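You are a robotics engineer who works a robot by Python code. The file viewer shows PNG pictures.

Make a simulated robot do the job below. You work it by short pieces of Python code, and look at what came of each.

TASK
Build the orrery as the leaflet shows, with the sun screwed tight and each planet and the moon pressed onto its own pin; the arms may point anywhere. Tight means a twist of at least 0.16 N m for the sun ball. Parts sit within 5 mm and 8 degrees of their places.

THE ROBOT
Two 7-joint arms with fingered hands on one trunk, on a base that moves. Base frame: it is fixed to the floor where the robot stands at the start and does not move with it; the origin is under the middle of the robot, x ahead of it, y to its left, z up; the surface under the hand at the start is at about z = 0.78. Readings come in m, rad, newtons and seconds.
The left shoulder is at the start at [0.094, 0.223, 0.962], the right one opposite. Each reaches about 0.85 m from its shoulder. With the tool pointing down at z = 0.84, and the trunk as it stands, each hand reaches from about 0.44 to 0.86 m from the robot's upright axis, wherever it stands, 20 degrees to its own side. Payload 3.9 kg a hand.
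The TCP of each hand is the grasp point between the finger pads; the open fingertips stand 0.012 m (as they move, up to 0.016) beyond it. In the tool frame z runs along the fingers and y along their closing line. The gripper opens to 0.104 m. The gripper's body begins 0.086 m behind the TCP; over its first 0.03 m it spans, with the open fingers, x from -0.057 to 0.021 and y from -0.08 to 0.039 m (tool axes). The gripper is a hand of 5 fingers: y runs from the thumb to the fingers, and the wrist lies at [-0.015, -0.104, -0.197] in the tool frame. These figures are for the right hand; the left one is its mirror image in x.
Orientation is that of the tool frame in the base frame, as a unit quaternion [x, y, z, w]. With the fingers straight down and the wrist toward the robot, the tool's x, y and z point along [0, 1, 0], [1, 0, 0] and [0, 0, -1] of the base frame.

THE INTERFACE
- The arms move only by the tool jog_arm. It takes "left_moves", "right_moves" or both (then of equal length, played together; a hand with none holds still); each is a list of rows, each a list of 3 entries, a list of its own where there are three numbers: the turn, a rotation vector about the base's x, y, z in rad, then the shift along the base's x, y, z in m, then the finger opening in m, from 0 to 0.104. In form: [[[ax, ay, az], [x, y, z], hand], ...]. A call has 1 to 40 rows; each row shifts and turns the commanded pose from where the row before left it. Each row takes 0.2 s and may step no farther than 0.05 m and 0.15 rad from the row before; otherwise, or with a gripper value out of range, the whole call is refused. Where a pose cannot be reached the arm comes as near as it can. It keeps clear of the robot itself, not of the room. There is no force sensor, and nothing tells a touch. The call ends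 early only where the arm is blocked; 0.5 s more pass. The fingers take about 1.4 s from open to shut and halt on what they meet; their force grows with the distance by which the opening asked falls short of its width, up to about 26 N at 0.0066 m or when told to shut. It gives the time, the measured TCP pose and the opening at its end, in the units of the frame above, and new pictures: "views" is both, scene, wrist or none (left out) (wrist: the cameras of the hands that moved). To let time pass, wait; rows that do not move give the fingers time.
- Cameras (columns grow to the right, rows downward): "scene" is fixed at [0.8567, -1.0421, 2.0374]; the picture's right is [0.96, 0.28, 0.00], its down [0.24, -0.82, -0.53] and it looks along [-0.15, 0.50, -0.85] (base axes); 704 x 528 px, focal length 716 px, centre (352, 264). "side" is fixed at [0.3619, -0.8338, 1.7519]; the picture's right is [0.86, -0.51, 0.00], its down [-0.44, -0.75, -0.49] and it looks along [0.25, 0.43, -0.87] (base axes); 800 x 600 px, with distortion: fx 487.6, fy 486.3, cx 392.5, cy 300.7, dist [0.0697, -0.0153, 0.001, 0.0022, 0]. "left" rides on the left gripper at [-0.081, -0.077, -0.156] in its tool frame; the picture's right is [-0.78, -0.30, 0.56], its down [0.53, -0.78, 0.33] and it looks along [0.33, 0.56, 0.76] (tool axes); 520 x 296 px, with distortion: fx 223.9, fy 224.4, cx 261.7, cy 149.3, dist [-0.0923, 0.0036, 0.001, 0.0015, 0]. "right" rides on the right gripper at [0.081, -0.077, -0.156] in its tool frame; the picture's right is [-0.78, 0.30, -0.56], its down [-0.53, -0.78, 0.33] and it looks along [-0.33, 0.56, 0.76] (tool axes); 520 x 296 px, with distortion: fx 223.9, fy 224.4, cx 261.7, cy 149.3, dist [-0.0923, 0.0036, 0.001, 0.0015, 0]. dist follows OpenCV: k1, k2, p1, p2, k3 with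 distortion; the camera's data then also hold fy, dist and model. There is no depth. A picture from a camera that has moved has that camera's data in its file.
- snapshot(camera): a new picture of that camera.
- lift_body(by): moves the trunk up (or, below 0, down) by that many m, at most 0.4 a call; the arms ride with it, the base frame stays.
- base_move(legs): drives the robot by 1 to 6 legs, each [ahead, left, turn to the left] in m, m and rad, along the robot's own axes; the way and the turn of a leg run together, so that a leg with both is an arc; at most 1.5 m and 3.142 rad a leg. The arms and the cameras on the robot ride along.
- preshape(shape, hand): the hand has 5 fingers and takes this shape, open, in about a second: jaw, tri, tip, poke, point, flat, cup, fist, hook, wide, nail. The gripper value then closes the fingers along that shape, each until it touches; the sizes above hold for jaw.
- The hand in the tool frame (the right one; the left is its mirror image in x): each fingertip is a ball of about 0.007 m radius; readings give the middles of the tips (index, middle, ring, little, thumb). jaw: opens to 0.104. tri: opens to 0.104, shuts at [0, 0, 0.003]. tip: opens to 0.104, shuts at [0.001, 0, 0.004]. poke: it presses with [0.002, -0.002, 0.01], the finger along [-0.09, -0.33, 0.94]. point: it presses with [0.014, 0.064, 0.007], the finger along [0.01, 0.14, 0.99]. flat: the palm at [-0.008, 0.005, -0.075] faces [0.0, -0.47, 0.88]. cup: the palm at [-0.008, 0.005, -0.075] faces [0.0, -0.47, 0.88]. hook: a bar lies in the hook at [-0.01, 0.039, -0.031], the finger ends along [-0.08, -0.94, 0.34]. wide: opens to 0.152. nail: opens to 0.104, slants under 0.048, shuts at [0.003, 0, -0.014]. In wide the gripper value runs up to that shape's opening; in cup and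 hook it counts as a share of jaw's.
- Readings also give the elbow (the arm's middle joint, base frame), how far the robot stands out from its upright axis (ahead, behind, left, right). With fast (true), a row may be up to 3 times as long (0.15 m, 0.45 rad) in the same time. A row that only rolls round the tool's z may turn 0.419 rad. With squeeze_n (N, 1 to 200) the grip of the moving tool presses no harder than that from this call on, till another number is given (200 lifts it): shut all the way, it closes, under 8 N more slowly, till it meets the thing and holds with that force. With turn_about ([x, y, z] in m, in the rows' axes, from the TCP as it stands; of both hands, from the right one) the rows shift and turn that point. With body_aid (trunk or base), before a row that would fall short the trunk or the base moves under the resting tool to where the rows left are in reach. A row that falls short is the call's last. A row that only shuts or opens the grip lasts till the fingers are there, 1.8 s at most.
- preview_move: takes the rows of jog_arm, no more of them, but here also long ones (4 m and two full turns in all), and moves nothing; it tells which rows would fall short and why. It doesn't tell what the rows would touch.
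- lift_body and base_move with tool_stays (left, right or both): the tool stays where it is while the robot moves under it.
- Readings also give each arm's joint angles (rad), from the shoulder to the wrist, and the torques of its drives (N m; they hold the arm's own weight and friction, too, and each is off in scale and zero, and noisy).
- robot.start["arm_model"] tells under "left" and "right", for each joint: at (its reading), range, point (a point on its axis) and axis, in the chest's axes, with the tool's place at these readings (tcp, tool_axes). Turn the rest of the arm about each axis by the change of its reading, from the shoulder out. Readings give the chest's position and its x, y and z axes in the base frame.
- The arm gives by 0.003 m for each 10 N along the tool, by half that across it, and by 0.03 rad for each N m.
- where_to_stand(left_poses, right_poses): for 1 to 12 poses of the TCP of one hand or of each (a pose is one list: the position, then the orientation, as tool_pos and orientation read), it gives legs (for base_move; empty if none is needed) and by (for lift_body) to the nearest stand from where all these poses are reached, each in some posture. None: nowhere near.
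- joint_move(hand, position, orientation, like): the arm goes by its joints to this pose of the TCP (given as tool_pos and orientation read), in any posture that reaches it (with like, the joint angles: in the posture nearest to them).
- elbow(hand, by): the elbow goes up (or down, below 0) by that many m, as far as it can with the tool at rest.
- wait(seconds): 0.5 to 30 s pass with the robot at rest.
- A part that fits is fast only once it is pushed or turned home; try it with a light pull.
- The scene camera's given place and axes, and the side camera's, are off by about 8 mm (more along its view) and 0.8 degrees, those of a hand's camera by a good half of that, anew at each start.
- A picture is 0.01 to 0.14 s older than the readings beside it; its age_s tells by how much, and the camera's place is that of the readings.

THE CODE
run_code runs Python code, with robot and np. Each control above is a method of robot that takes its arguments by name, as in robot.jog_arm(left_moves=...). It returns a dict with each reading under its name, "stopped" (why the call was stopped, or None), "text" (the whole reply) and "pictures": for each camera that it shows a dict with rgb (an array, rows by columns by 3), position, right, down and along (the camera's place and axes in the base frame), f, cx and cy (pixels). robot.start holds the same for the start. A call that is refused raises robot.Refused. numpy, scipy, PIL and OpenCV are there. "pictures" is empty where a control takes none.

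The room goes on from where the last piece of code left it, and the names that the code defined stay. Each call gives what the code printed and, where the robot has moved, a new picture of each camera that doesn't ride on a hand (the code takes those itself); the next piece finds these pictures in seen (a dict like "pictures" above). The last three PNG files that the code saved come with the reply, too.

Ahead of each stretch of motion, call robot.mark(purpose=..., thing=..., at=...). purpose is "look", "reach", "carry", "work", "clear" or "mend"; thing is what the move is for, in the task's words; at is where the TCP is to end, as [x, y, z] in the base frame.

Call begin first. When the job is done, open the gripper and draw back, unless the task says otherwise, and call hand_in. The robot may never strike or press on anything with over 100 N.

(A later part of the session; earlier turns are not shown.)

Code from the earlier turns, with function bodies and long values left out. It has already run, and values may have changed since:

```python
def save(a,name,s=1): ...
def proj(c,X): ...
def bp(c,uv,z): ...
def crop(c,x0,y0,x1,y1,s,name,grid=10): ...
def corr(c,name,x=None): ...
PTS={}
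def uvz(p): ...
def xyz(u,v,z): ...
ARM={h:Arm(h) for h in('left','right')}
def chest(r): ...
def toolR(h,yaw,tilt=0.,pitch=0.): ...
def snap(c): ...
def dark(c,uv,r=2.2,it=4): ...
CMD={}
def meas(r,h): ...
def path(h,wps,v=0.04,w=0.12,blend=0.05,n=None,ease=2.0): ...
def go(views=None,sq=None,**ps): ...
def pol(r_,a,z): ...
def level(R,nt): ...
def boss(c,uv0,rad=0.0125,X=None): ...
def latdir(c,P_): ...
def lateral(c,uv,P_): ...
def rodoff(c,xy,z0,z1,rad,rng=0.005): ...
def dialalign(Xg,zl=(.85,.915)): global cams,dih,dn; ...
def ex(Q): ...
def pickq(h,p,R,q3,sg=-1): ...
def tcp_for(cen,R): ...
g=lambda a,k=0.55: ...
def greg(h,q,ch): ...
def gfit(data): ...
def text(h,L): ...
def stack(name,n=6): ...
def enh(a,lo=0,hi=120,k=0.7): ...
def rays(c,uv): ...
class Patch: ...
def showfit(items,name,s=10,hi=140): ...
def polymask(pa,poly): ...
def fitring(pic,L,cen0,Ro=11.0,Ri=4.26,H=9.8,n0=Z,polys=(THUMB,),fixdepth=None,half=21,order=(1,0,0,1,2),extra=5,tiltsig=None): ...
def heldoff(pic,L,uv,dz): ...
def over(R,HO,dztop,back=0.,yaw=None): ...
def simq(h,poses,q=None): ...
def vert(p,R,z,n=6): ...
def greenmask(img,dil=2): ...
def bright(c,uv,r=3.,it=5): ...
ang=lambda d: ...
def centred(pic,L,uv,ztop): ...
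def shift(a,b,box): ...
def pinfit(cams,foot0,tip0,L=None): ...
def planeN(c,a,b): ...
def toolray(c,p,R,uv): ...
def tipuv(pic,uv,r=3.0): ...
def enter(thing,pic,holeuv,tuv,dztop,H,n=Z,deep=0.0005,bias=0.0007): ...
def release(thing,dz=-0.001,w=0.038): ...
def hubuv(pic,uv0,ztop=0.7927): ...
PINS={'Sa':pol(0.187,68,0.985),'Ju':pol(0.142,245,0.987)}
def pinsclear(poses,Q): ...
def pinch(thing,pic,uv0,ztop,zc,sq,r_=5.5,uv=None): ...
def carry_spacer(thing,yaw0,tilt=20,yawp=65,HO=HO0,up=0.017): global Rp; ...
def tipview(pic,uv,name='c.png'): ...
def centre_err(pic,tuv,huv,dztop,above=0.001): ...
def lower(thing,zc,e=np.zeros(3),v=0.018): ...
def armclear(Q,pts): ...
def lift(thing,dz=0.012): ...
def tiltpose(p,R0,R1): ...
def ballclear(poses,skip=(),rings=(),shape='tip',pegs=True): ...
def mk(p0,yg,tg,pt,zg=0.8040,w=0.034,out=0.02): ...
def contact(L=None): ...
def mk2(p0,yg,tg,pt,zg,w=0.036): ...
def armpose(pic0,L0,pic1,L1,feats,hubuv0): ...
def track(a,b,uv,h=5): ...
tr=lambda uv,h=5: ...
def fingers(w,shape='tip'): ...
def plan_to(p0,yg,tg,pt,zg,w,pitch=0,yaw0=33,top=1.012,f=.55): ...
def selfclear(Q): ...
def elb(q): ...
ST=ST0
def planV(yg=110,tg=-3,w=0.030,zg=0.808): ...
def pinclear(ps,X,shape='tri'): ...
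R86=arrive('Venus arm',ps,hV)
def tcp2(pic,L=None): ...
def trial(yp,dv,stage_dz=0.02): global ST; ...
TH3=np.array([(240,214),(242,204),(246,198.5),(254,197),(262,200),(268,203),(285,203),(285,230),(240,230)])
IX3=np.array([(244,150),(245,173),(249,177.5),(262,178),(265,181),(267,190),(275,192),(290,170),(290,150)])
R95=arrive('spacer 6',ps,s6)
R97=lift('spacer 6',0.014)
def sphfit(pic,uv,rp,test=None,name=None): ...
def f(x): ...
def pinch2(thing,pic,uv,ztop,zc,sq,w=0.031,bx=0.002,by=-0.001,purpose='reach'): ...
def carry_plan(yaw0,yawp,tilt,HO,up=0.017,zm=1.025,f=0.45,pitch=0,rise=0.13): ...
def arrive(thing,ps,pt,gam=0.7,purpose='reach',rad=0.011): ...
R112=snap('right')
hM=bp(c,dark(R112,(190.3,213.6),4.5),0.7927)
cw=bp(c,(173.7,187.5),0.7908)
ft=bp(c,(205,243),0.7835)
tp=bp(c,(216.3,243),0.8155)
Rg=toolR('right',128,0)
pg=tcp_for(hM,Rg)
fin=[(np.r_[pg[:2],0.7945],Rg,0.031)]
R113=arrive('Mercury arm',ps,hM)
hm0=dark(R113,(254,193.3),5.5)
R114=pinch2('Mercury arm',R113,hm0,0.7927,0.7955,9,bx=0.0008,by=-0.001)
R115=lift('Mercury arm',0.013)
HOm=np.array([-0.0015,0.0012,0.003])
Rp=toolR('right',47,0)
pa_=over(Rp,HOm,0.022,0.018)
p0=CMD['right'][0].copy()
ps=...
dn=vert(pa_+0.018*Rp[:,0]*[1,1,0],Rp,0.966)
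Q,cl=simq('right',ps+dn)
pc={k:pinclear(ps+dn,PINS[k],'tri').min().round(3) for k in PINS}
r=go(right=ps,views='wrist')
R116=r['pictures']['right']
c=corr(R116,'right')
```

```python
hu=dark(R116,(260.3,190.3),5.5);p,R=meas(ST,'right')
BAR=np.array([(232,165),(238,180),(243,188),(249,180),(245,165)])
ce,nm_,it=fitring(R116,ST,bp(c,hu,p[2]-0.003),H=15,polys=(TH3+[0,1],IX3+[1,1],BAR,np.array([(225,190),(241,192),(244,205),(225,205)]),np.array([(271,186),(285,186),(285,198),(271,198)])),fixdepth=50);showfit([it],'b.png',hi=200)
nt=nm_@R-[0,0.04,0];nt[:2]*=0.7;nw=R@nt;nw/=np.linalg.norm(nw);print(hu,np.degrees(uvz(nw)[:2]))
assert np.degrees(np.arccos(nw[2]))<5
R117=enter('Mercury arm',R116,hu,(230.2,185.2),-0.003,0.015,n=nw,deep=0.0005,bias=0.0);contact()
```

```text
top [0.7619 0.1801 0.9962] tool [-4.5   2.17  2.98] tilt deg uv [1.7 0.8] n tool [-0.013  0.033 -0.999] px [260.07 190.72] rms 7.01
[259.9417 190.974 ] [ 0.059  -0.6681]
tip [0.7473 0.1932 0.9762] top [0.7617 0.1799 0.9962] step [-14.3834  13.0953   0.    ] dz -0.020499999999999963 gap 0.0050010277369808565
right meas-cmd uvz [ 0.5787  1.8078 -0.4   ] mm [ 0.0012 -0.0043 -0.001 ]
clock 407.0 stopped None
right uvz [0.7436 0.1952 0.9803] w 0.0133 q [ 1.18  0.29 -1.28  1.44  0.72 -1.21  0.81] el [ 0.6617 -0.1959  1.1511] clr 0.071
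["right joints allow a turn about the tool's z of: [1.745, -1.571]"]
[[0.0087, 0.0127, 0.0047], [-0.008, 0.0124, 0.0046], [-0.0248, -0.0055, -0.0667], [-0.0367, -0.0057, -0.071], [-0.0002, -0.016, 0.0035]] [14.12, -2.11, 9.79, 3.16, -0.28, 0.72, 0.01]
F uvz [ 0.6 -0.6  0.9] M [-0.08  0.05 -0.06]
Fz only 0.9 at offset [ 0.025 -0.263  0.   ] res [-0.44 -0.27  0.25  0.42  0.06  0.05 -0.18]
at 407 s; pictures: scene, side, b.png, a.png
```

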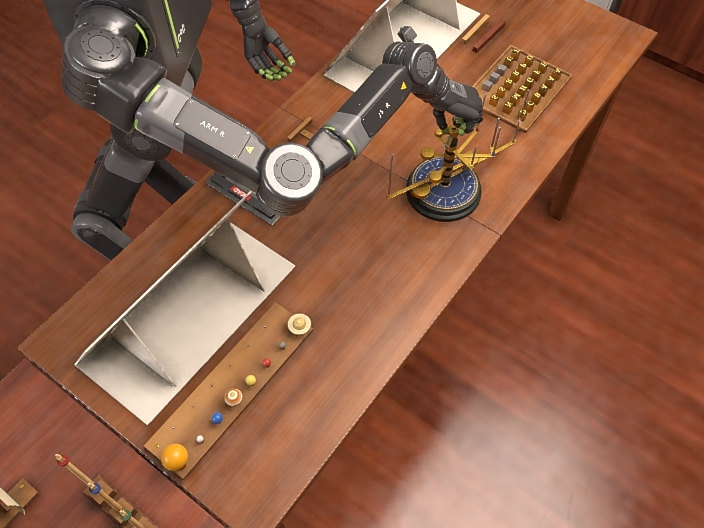

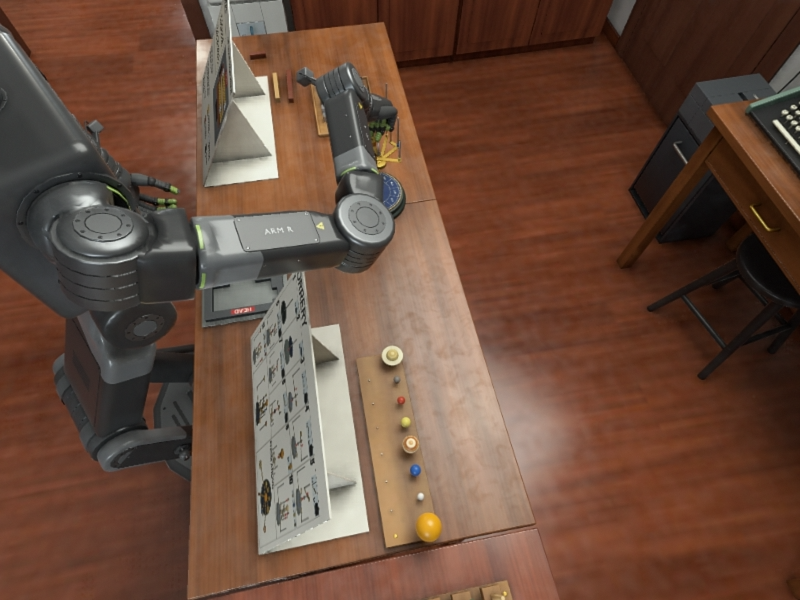

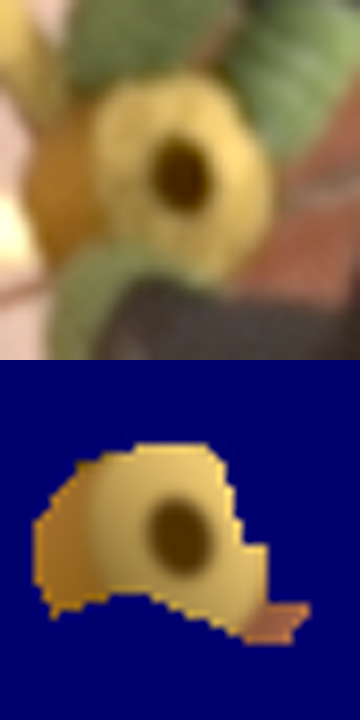

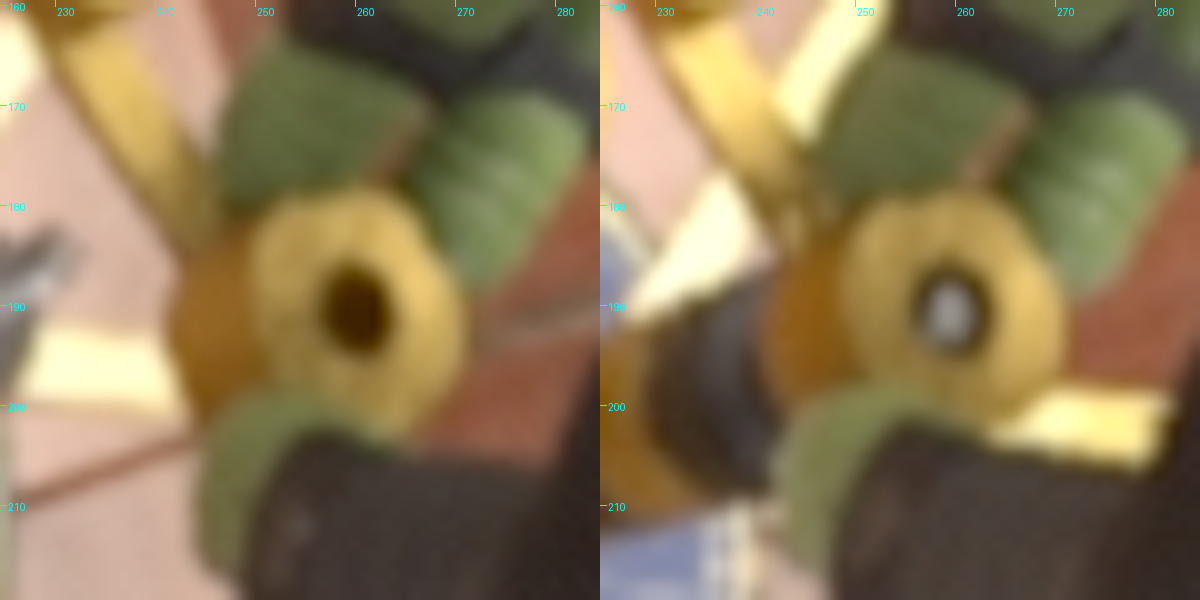

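```python
R118=lower('Mercury arm',0.9655,v=0.006);contact();print(uvz(tcp2(R118)[0]))
```

```text
right meas-cmd uvz [2.0398 1.5954 6.    ] mm [ 0.0051 -0.0051 -0.0027]
clock 408.3 stopped None
right uvz [0.7451 0.195  0.9715] w 0.016 q [ 1.16  0.28 -1.28  1.43  0.7  -1.19  0.81] el [ 0.6605 -0.1947  1.1472] clr 0.068
["right joints allow a turn about the tool's z of: [1.745, -1.571]"]
[[0.0085, 0.0109, 0.0041], [-0.0099, 0.0127, 0.0023], [-0.0248, -0.0055, -0.0667], [-0.0367, -0.0057, -0.071], [0.001, -0.0165, 0.0023]] [9.4, -1.78, 4.8, 2.42, 1.0, 0.08, -0.09]
dial [0.7478 0.1943 0.8108] (0.11753730277609595, [42, 66])
F uvz [ 2.9 -0.   9.9] M [-0.09 -0.08 -0.13]
Fz only 9.8 at offset [ 0.06 -0.02  0.  ] res [ 0.24 -0.6  -1.57  1.09  0.24  0.2  -0.43]
[0.7444 0.1952 0.9703]
at 408 s; pictures: scene, side, b.png, a.png
```

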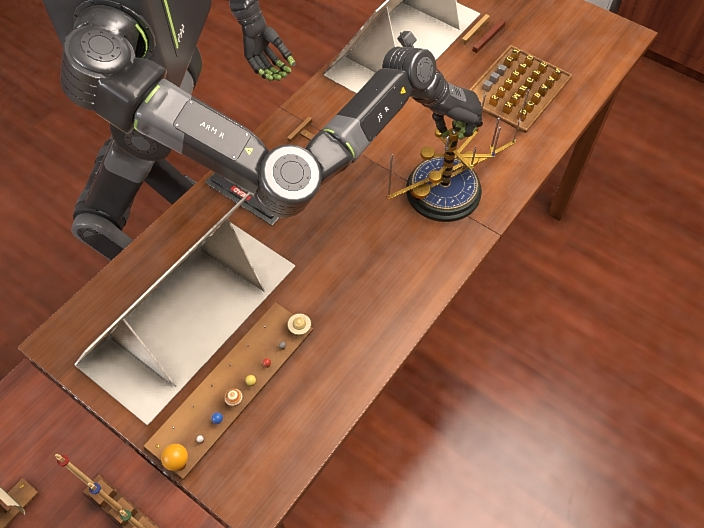

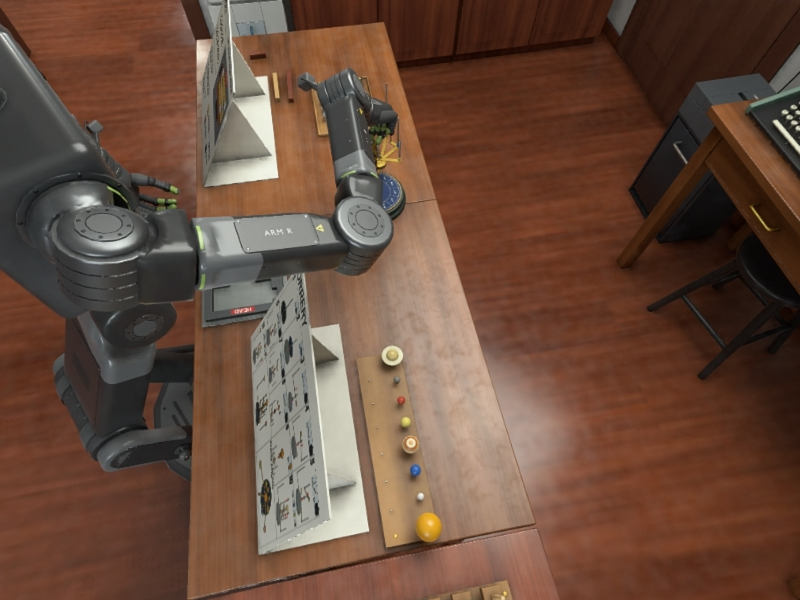

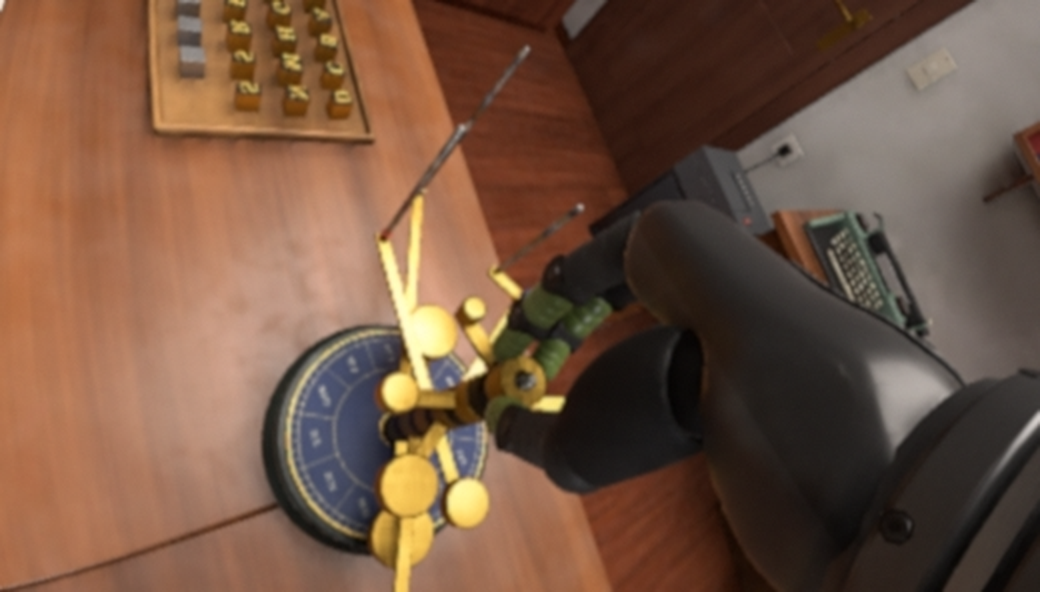

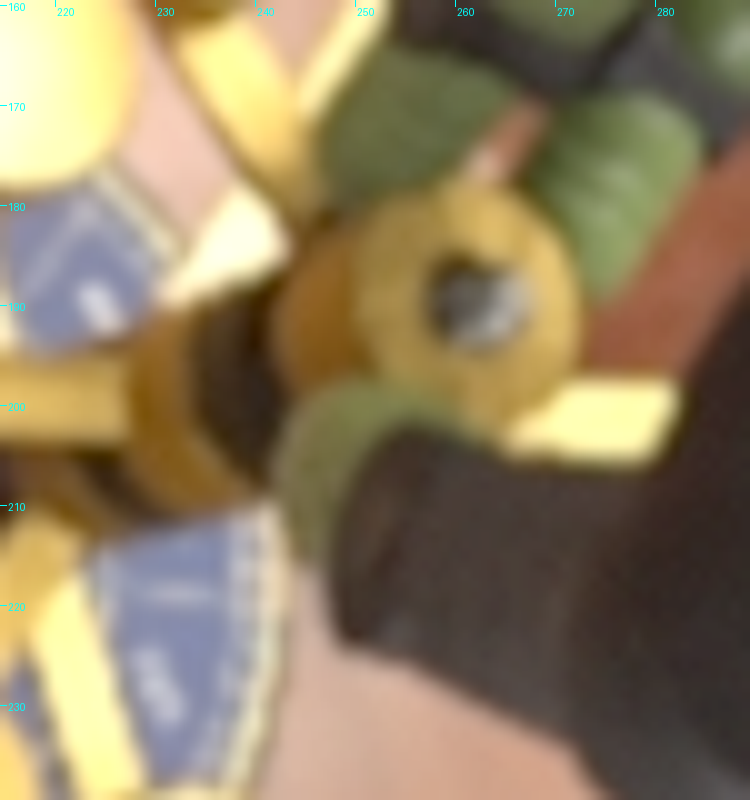

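```python
c=corr(R118,'right');T=xyz(0.7473,0.1932,0.9762)
print(proj(c,[np.r_[T[:2],z] for z in(0.9762,0.970,0.963,0.9478)]))
c7=corr(R117,'right');print(proj(c7,[np.r_[T[:2],z] for z in(0.9762,0.9478)]))
m=np.mean([snap('right')['rgb'].astype(float) for _ in range(4)],0)
save(np.hstack([np.array(crop(enh(x,0,200),222,140,292,215,10,None)) for x in (R117['rgb'].astype(float),m)]),'a.png')
Sc=np.mean([snap('scene')['rgb'].astype(float) for _ in range(4)],0);crop(enh(Sc,0,220),425,105,485,170,14,'b.png')
p,R=meas(ST,'right');ce,n_,it=fitring(R118,ST,bp(c,(261,189.7),p[2]-0.001),H=15,polys=(TH3+[0,0],IX3+[1,1],BAR,np.array([(225,185),(240,185),(242,205),(225,205)]),np.array([(263,197),(285,195),(285,206),(263,206)]),np.array([(255,183),(270,183),(270,196),(255,196)])),fixdepth=5);showfit([it],'c.png',hi=200)
```

```text
[[266.5467 190.2022]
 [262.2369 191.7597]
 [257.6284 193.4218]
 [248.4653 196.7161]]
[[260.3679 190.2818]
 [243.7985 196.3372]]
top [0.7524 0.1943 0.9625] tool [-5.79  4.44  9.05] tilt deg uv [-4.2  1.5] n tool [ 0.072 -0.025 -0.997] px [261.44 190.76] rms 6.39
at 408 s; pictures: a.png, b.png, c.png
```

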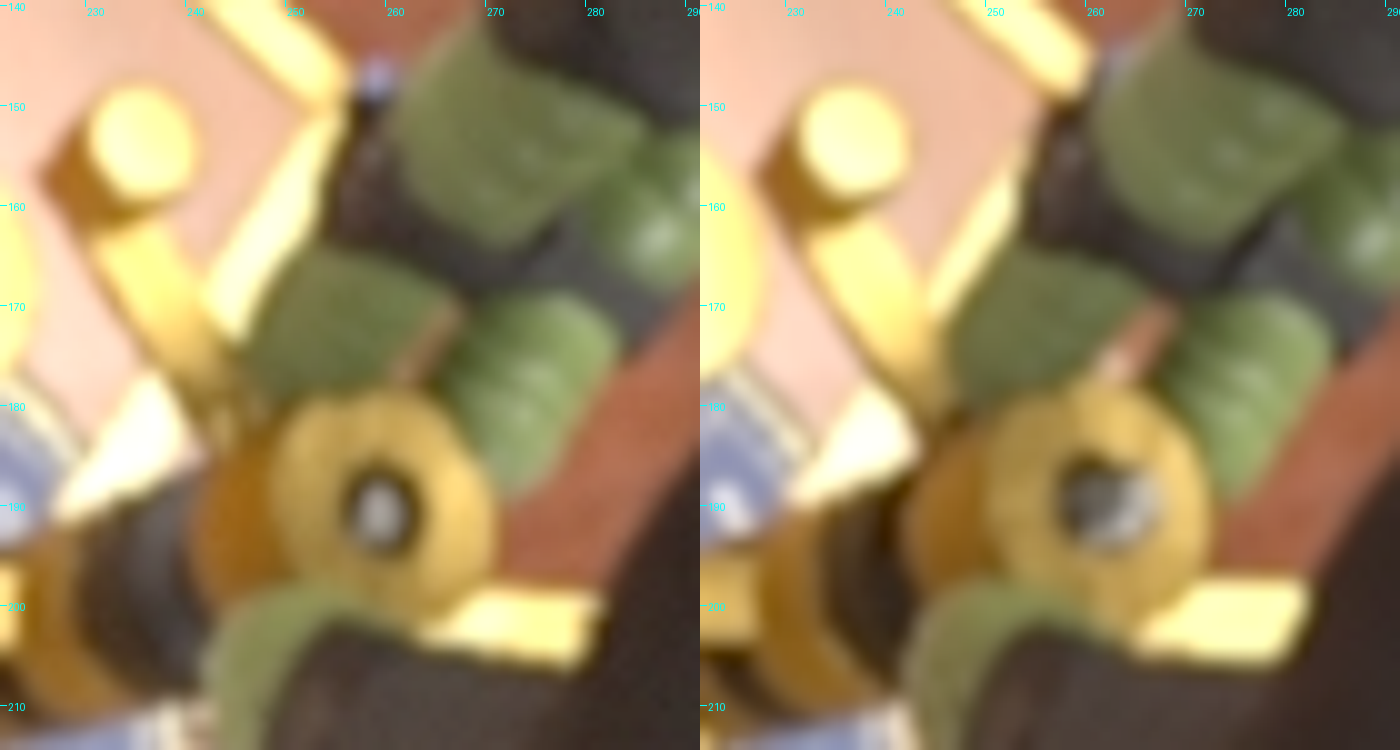

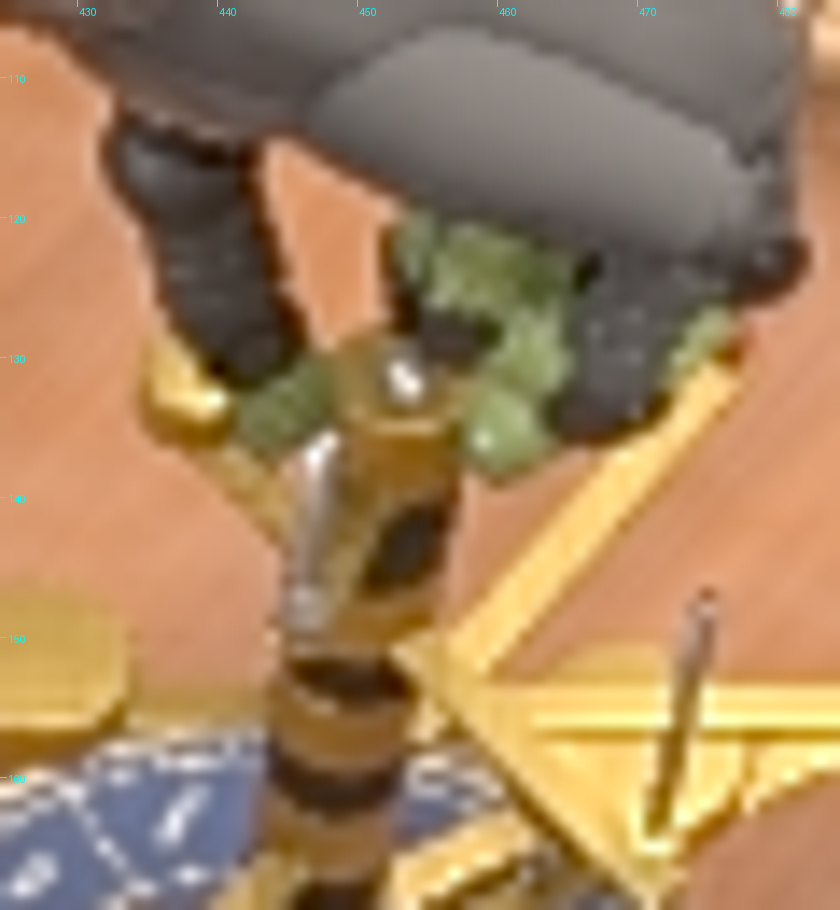

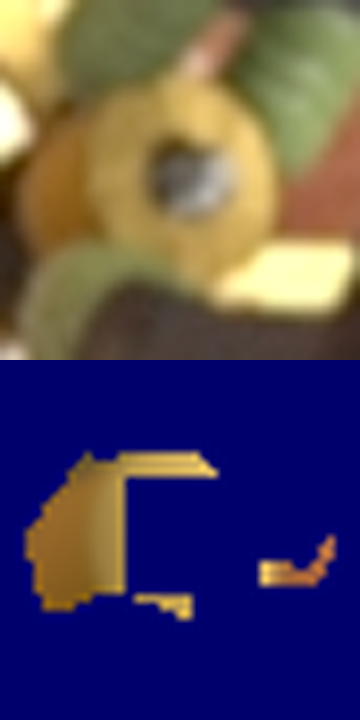

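```python
p0=CMD['right'][0].copy();Rc=CMD['right'][1];p1=p0+xyz(0.0016,-0.0004,0)
ps=[(np.r_[p1[:2],z],Rc,0.) for z in(0.971,0.9715,0.9695,0.967,0.9645)]
robot.mark(purpose='mend',thing='Mercury arm',at=ps[-1][0].tolist())
r=go(right=ps,views='wrist',sq=6);R119=r['pictures']['right'];contact();print(ST['right_fingertips'],uvz(tcp2(R119)[0]))
save(np.hstack([np.array(crop(enh(x['rgb'].astype(float),0,200),222,140,292,215,10,None)) for x in (R118,R119)]),'a.png')
```

```text
right meas-cmd uvz [ 0.8332  1.5002 -0.1   ] mm [ 0.002  -0.0004 -0.001 ]
clock 409.6 stopped None
right uvz [0.7455 0.1945 0.9644] w 0.0136 q [ 1.15  0.28 -1.28  1.42  0.7  -1.18  0.8 ] el [ 0.6605 -0.1953  1.1416] clr 0.066
["right joints allow a turn about the tool's z of: [1.745, -1.571]"]
F uvz [1.6 2.4 1. ] M [-0.09 -0.   -0.11]
Fz only 1.3 at offset [0.204 0.232 0.   ] res [-0.21  0.65 -0.09  0.6   0.1   0.08 -0.2 ]
[[0.0084, 0.0127, 0.004], [-0.0084, 0.0125, 0.0042], [-0.0248, -0.0055, -0.0667], [-0.0367, -0.0057, -0.071], [0.0011, -0.0154, 0.0031]] [0.7444 0.195  0.9644]
at 410 s; pictures: scene, side, a.png
```

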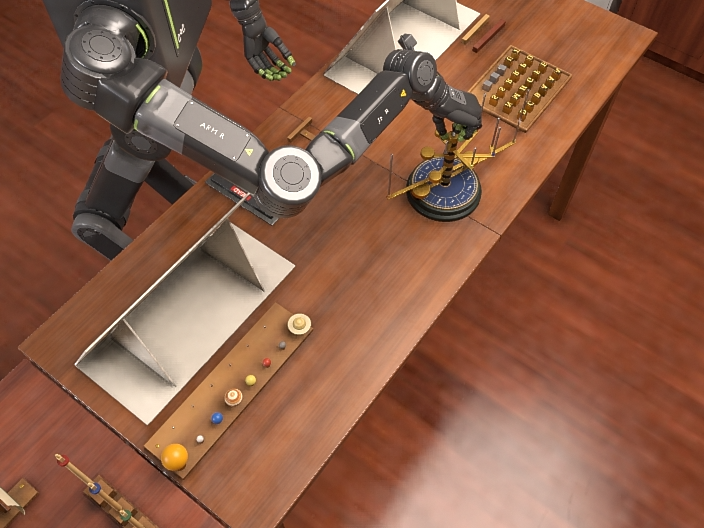

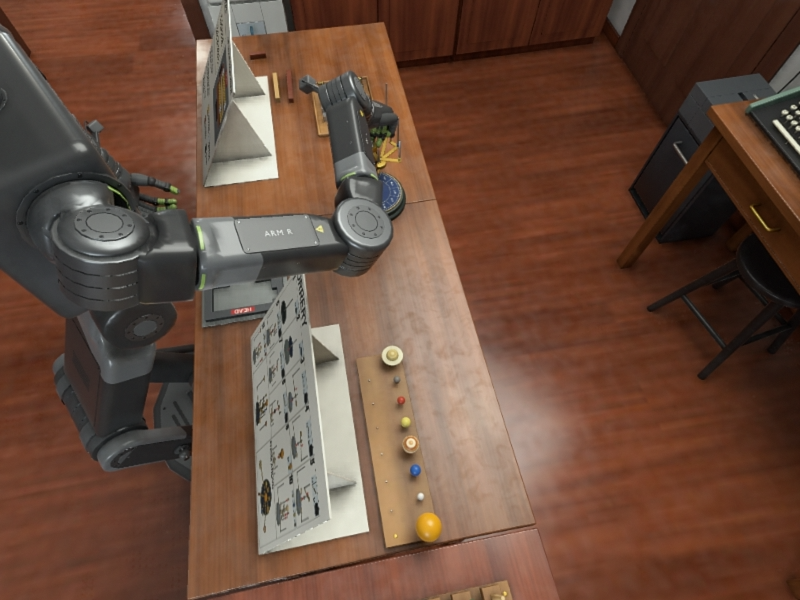

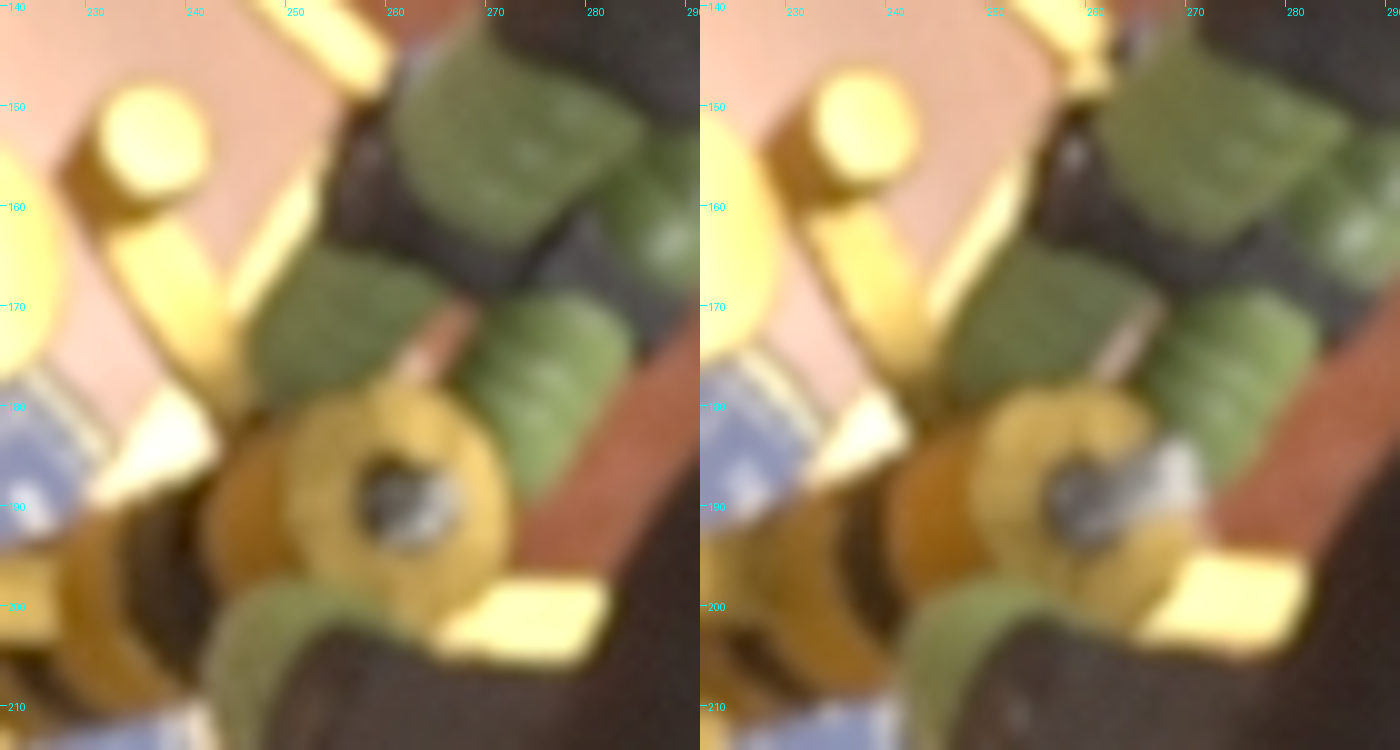

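```python
q=np.array(ST['right_joint angles']);t,R,pts,ax=ARM['right'].fk(q,chest(ST))
for i in(4,5,6): print(i,((pts[i]-t)@R).round(4),(ax[i]@R).round(3))
a=ax[6]@R;p_=(pts[6]-t)@R;print('closest',(p_-a*(p_@a)).round(4))
save(np.hstack([np.array(crop(enh(x['rgb'].astype(float),0,170),245,235,370,296,6,None)) for x in (R95,R97)]),'a.png')
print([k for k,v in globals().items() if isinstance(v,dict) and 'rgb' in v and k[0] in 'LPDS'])
crop(R86['rgb'],230,230,400,296,8,'b.png',grid=0)
```

```text
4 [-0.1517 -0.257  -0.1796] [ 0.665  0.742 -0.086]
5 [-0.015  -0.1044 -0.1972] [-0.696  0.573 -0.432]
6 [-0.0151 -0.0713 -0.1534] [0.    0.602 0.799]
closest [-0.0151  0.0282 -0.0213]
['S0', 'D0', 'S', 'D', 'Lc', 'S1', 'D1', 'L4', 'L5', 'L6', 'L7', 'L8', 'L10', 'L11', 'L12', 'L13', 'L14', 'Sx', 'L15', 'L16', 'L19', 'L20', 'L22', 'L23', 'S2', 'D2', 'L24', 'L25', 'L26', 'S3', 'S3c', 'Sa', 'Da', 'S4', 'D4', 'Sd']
at 410 s; pictures: a.png, b.png
```

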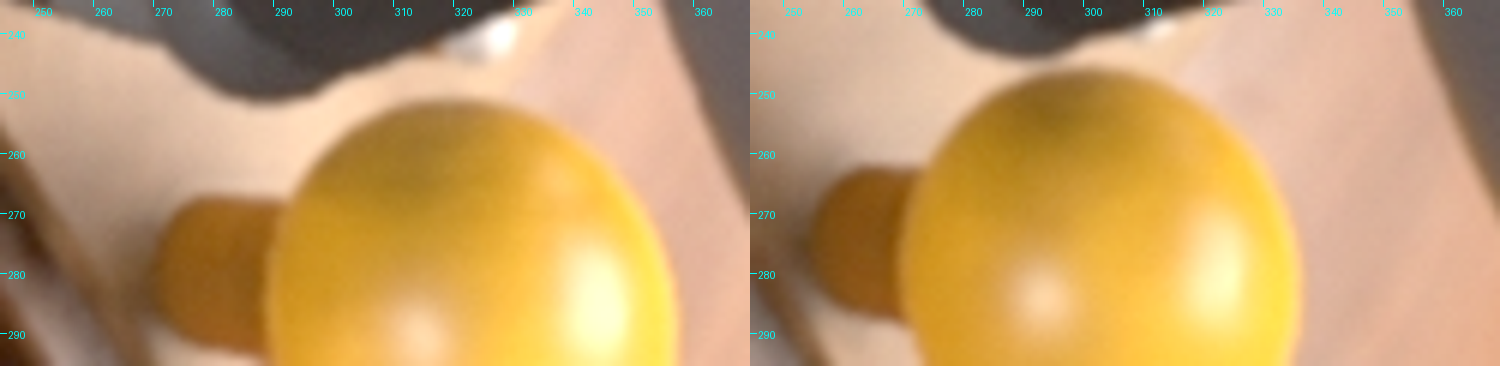

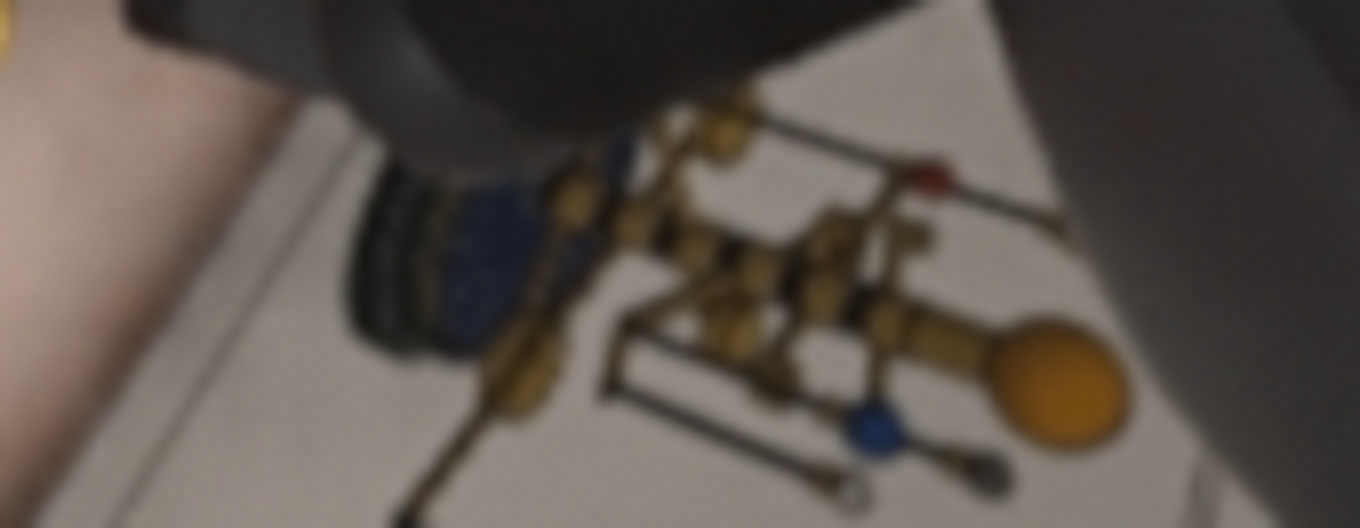

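```python
p0,R120=release('Mercury arm',dz=0,w=0.036);L120=dict(ST)
c=corr(R120,'right');print(proj(c,[np.r_[T[:2],z] for z in(0.9762,0.9628)]));crop(enh(R120['rgb'].astype(float),0,220),215,140,320,240,9,'c.png')
PINS['Me']=pol(0.041,-75,0.986)
SU=PTS['bSu']
def plan_to2(p0,Rg,pg,w,yaw0,yg,tg,top=1.016,f=.6,hi=.10):
    return path('right',[(np.r_[p0[:2],top-0.01],None,None),(np.r_[p0[:2],top+.015]+xyz(0.01,-0.05,0),None,None),(xyz(0.78,-0.2,1.03),toolR('right',yaw0+(yg-yaw0)*f,tg),w),(pg+xyz(0.015,0.02,hi),Rg,w),(pg+[0,0,.04],None,None),(pg+[0,0,.01],None,None)],v=0.042,w=0.13,blend=0.04)+[(pg,Rg,w)]
for yg in(40,60,75,90,105):
    for tg in(0,-8):
        Rg=toolR('right',yg,tg);pg=tcp_for(SU,Rg);ps=plan_to2(p0,Rg,pg,0.062,47,yg,tg);Q,cl=simq('right',ps)
        print(yg,tg,len(ps),cl[3:].min().round(3),Q[-1].round(2),'q6',np.abs(Q[:,5]).min().round(2))
```

```text
right meas-cmd uvz [ 0.5602  1.0813 -0.2   ] mm [ 0.0004  0.002  -0.0027]
clock 411.4 stopped None
right uvz [0.7452 0.1941 0.9643] w 0.0349 q [ 1.15  0.29 -1.28  1.42  0.7  -1.18  0.8 ] el [ 0.6605 -0.1953  1.1416] clr 0.066
["right joints allow a turn about the tool's z of: [1.745, -1.571]"]
[[270.376  187.393 ]
 [261.011  190.7388]]
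40 0 24 0.007 [ 1.72  1.93 -2.47  1.25  2.74 -0.65 -1.66] q6 0.42
40 -8 24 -0.002 [ 1.76  2.03 -2.42  1.39  2.49 -0.5  -1.58] q6 0.28
60 0 24 -0.04 [ 1.71  1.81 -2.54  1.11  2.84 -0.9  -1.97] q6 0.59
60 -8 24 0.003 [ 1.69  1.88 -2.49  1.21  2.82 -0.76 -2.07] q6 0.47
75 0 24 -0.142 [ 1.7   1.75 -2.53  1.06  2.78 -1.05 -2.12] q6 0.72
75 -8 24 -0.027 [ 1.72  1.82 -2.54  1.11  2.81 -0.95 -2.25] q6 0.59
90 0 24 -0.179 [ 1.55  1.65 -2.48  1.    2.81 -1.17 -2.33] q6 0.85
90 -8 24 -0.127 [ 1.56  1.72 -2.46  1.07  2.83 -1.08 -2.44] q6 0.7
105 0 24 0.062 [ 0.58  1.41 -1.6   0.63  2.83 -1.45 -2.58] q6 0.98
105 -8 24 -0.167 [ 1.6   1.65 -2.52  1.    2.78 -1.21 -2.61] q6 0.83
at 411 s; pictures: scene, side, c.png
```

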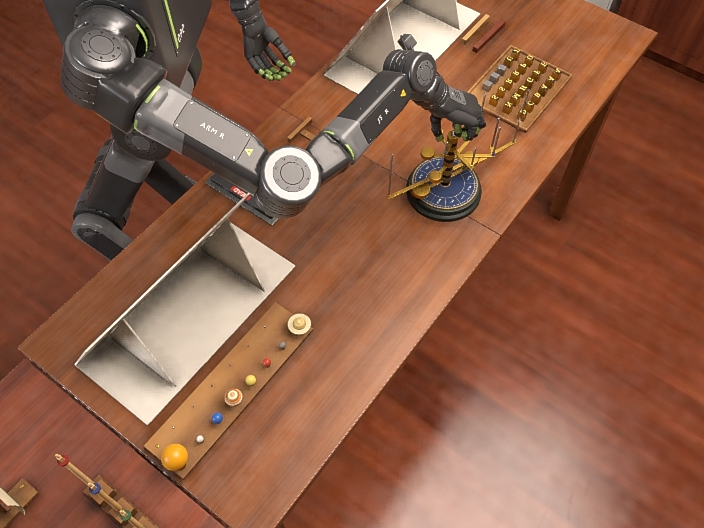

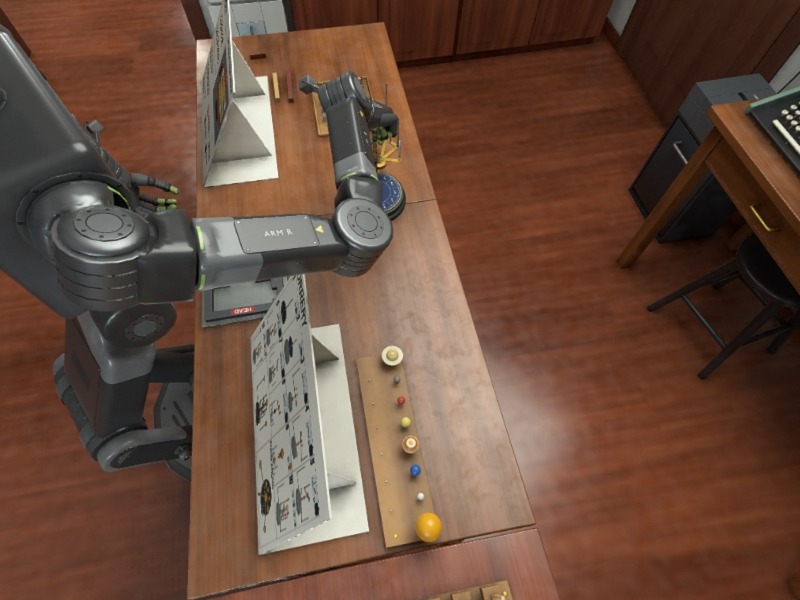

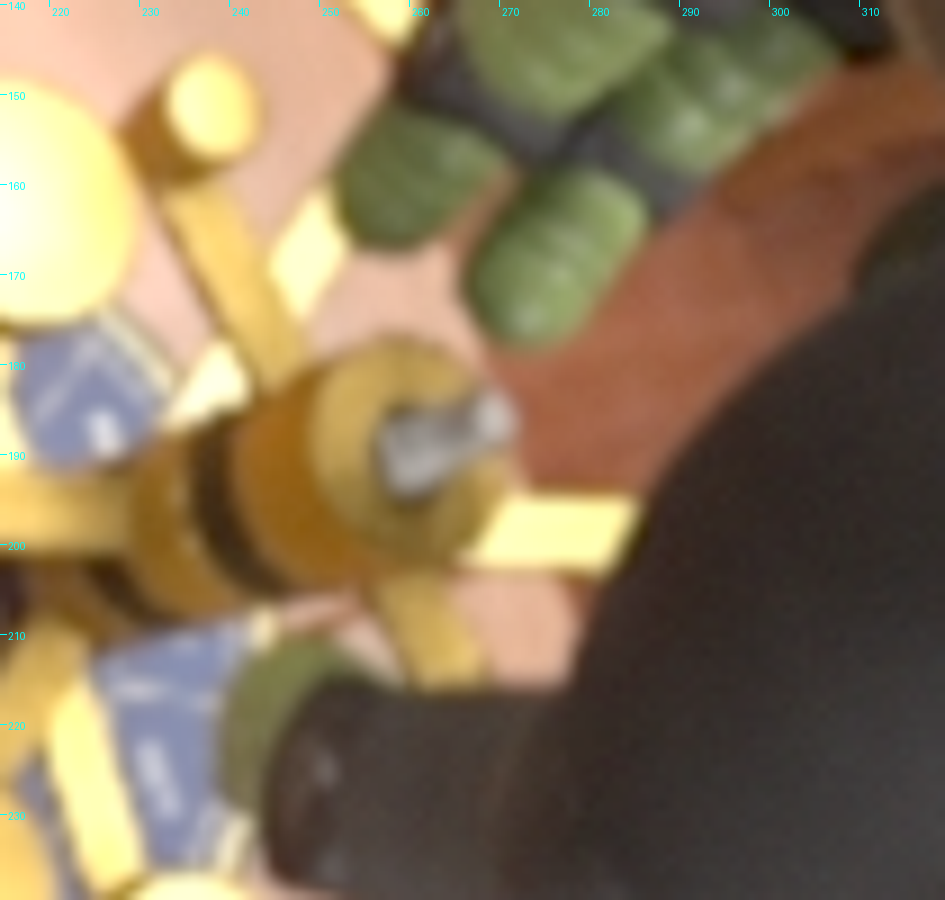

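```python
PTS['ptop']=xyz(0.7470,0.1935,0.9762);PINS['post']=PTS['ptop']
for pt_ in(0,10,20):
  for yg in(105,120,135,150):
    Rg=toolR('right',yg,0,pt_);pg=tcp_for(SU,Rg);ps=plan_to2(p0,Rg,pg,0.062,47,yg,0);Q,cl=simq('right',ps)
    print(pt_,yg,len(ps),cl[3:].min().round(3),Q[-1].round(2),'q6',np.abs(Q[:,5]).min().round(2))
SC=np.r_[PTS['ptop'][:2],1.014]
def camself(q):
    t,R,pts,ax=ARM['right'].fk(q,chest(ST));cp=t+R@np.array([.081,-.077,-.156]);a,b=pts[3],pts[5];s=np.clip((cp-a)@(b-a)/((b-a)@(b-a)),0,1);return np.linalg.norm(cp-a-s*(b-a))
for pt_ in(0,10,20):
    print('pitch',pt_)
    for rng in(np.arange(47,230,15),np.arange(47,-150,-15)):
        ps=[(tcp_for(SC,toolR('right',y,0,pt_)),toolR('right',y,0,pt_),0) for y in rng];Q,cl=simq('right',ps)
        for y,q,c_ in zip(rng,Q,cl):
            if c_>-0.02: print('  ',y,q.round(2),round(c_,3),round(camself(q),3))
```

```text
0 105 24 0.062 [ 0.58  1.41 -1.6   0.63  2.83 -1.45 -2.58] q6 0.98
0 120 24 0.059 [ 0.55  1.35 -1.41  0.55  2.55 -1.58 -2.72] q6 1.02
0 135 24 0.062 [ 0.57  1.31 -1.29  0.55  2.29 -1.65 -2.86] q6 1.04
0 150 24 0.055 [ 0.45  1.29 -0.98  0.62  1.96 -1.71 -2.98] q6 1.06
10 105 24 0.074 [ 0.68  1.56 -1.63  0.97  2.65 -1.15 -2.43] q6 0.98
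10 120 24 0.074 [ 0.62  1.53 -1.51  0.95  2.49 -1.24 -2.58] q6 1.02
10 135 24 0.076 [ 0.59  1.51 -1.43  0.96  2.33 -1.31 -2.73] q6 1.04
10 150 24 0.078 [ 0.59  1.5  -1.38  0.99  2.18 -1.35 -2.88] q6 1.06
20 105 24 0.057 [ 0.72  1.64 -1.61  1.2   2.4  -0.93 -2.21] q6 0.93
20 120 24 0.073 [ 0.68  1.63 -1.56  1.21  2.32 -0.99 -2.4 ] q6 0.99
20 135 24 0.074 [ 0.65  1.62 -1.52  1.22  2.23 -1.04 -2.58] q6 1.04
20 150 24 0.074 [ 0.65  1.62 -1.5   1.25  2.13 -1.07 -2.76] q6 1.06
pitch 0
   47 [ 1.23  0.29 -1.24  1.45  0.78 -1.27  0.77] 0.088 0.108
   62 [ 1.24  0.33 -1.23  1.41  0.96 -1.14  0.45] 0.092 0.108
   77 [ 1.25  0.33 -1.22  1.33  1.18 -1.07  0.07] 0.095 0.108
   92 [ 1.26  0.31 -1.2   1.21  1.4  -1.09 -0.33] 0.098 0.107
   107 [ 1.28  0.25 -1.17  1.04  1.58 -1.19 -0.72] 0.1 0.097
   122 [ 1.32  0.15 -1.15  0.82  1.69 -1.34 -1.08] 0.106 0.077
   137 [ 1.38  0.   -1.15  0.5   1.76 -1.52 -1.46] 0.121 0.053
   47 [ 1.23  0.29 -1.24  1.45  0.78 -1.27  0.77] 0.088 0.108
   32 [ 1.23  0.24 -1.25  1.44  0.65 -1.42  1.05] 0.084 0.108
   17 [ 1.24  0.16 -1.26  1.39  0.57 -1.58  1.28] 0.082 0.108
   2 [ 1.24  0.08 -1.25  1.3   0.52 -1.72  1.48] 0.082 0.108
   -13 [ 1.25 -0.02 -1.23  1.17  0.48 -1.85  1.66] 0.084 0.108
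   -28 [ 1.26 -0.12 -1.2   0.99  0.46 -1.94  1.82] 0.093 0.108
   -43 [ 1.41 -0.21 -1.43  0.75  0.78 -1.92  2.08] 0.133 0.108
   -58 [ 1.47 -0.38 -1.56  0.36  0.97 -1.89  2.18] 0.155 0.108
pitch 10
   47 [ 1.29  0.21 -1.24  1.26  0.94 -1.36  0.66] 0.101 0.108
   62 [ 1.3   0.22 -1.23  1.22  1.07 -1.28  0.35] 0.101 0.108
   77 [ 1.3   0.21 -1.21  1.16  1.2  -1.25  0.01] 0.103 0.108
   92 [ 1.31  0.19 -1.19  1.06  1.34 -1.27 -0.33] 0.104 0.106
   107 [ 1.33  0.14 -1.17  0.93  1.45 -1.33 -0.68] 0.107 0.094
   122 [ 1.35  0.07 -1.16  0.77  1.54 -1.42 -1.01] 0.112 0.075
   137 [ 1.39 -0.03 -1.16  0.56  1.59 -1.53 -1.36] 0.125 0.054
   152 [ 1.48 -0.23 -1.17  0.13  1.61 -1.65 -1.81] 0.145 0.053
   167 [ 1.48 -0.21 -1.26  0.21  1.66 -1.72 -1.99] 0.022 0.059
   47 [ 1.29  0.21 -1.24  1.26  0.94 -1.36  0.66] 0.101 0.108
   32 [ 1.3   0.18 -1.25  1.26  0.85 -1.45  0.94] 0.1 0.108
   17 [ 1.3   0.13 -1.26  1.24  0.78 -1.56  1.19] 0.099 0.108
   2 [ 1.3   0.08 -1.25  1.18  0.74 -1.67  1.42] 0.099 0.108
   -13 [ 1.31  0.01 -1.24  1.09  0.71 -1.78  1.63] 0.099 0.108
   -28 [ 1.31 -0.06 -1.21  0.98  0.69 -1.87  1.83] 0.103 0.108
   -43 [ 1.32 -0.14 -1.17  0.83  0.67 -1.93  2.02] 0.11 0.108
   -58 [ 1.35 -0.22 -1.13  0.64  0.67 -1.97  2.19] 0.124 0.108
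   -73 [ 1.41 -0.35 -1.07  0.34  0.67 -1.94  2.33] 0.153 0.108
   -88 [ 1.39 -0.35 -0.91  0.34  0.59 -1.99  2.57] 0.002 0.108
pitch 20
   47 [ 1.36  0.1  -1.25  1.01  1.08 -1.44  0.53] 0.114 0.108
   62 [ 1.36  0.09 -1.25  0.97  1.16 -1.41  0.23] 0.115 0.108
   77 [ 1.36  0.08 -1.23  0.92  1.23 -1.39 -0.07] 0.116 0.108
   92 [ 1.37  0.05 -1.22  0.85  1.31 -1.41 -0.37] 0.117 0.103
   107 [ 1.38  0.02 -1.21  0.77  1.37 -1.44 -0.68] 0.12 0.09
   122 [ 1.4  -0.03 -1.21  0.68  1.42 -1.49 -0.98] 0.124 0.073
   137 [ 1.41 -0.08 -1.21  0.58  1.46 -1.55 -1.28] 0.13 0.055
   152 [ 1.44 -0.13 -1.22  0.47  1.48 -1.62 -1.58] 0.138 0.047
   167 [ 1.46 -0.2  -1.24  0.35  1.49 -1.68 -1.88] 0.148 0.055
   182 [ 1.49 -0.28 -1.27  0.2   1.48 -1.73 -2.2 ] 0.16 0.074
   197 [ 1.5  -0.32 -1.3   0.13  1.45 -1.78 -2.49] 0.155 0.09
   212 [ 1.5  -0.34 -1.33  0.13  1.42 -1.81 -2.74] 0.159 0.101
   227 [ 1.49 -0.29 -1.36  0.25  1.4  -1.84 -2.93] 0.161 0.106
   47 [ 1.36  0.1  -1.25  1.01  1.08 -1.44  0.53] 0.114 0.108
   32 [ 1.36  0.09 -1.26  1.03  1.02 -1.49  0.81] 0.114 0.108
   17 [ 1.36  0.08 -1.26  1.03  0.98 -1.56  1.07] 0.113 0.108
   2 [ 1.35  0.06 -1.26  1.02  0.94 -1.64  1.33] 0.112 0.108
   -13 [ 1.35  0.03 -1.24  0.99  0.91 -1.71  1.57] 0.111 0.108
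   -28 [ 1.35 -0.01 -1.22  0.94  0.89 -1.79  1.81] 0.111 0.108
   -43 [ 1.35 -0.05 -1.19  0.88  0.88 -1.85  2.04] 0.112 0.108
   -58 [ 1.34 -0.09 -1.15  0.81  0.88 -1.91  2.26] 0.114 0.108
   -73 [ 1.35 -0.13 -1.11  0.72  0.87 -1.95  2.48] 0.117 0.108
   -88 [ 1.36 -0.18 -1.06  0.62  0.87 -1.97  2.7 ] 0.123 0.108
   -103 [ 1.37 -0.22 -1.    0.52  0.88 -1.97  2.92] 0.132 0.108
   -118 [ 1.35 -0.38 -0.23  0.33  0.1  -1.99  2.98] 0.121 0.108
at 411 s; pictures: none, as the robot has not moved
```

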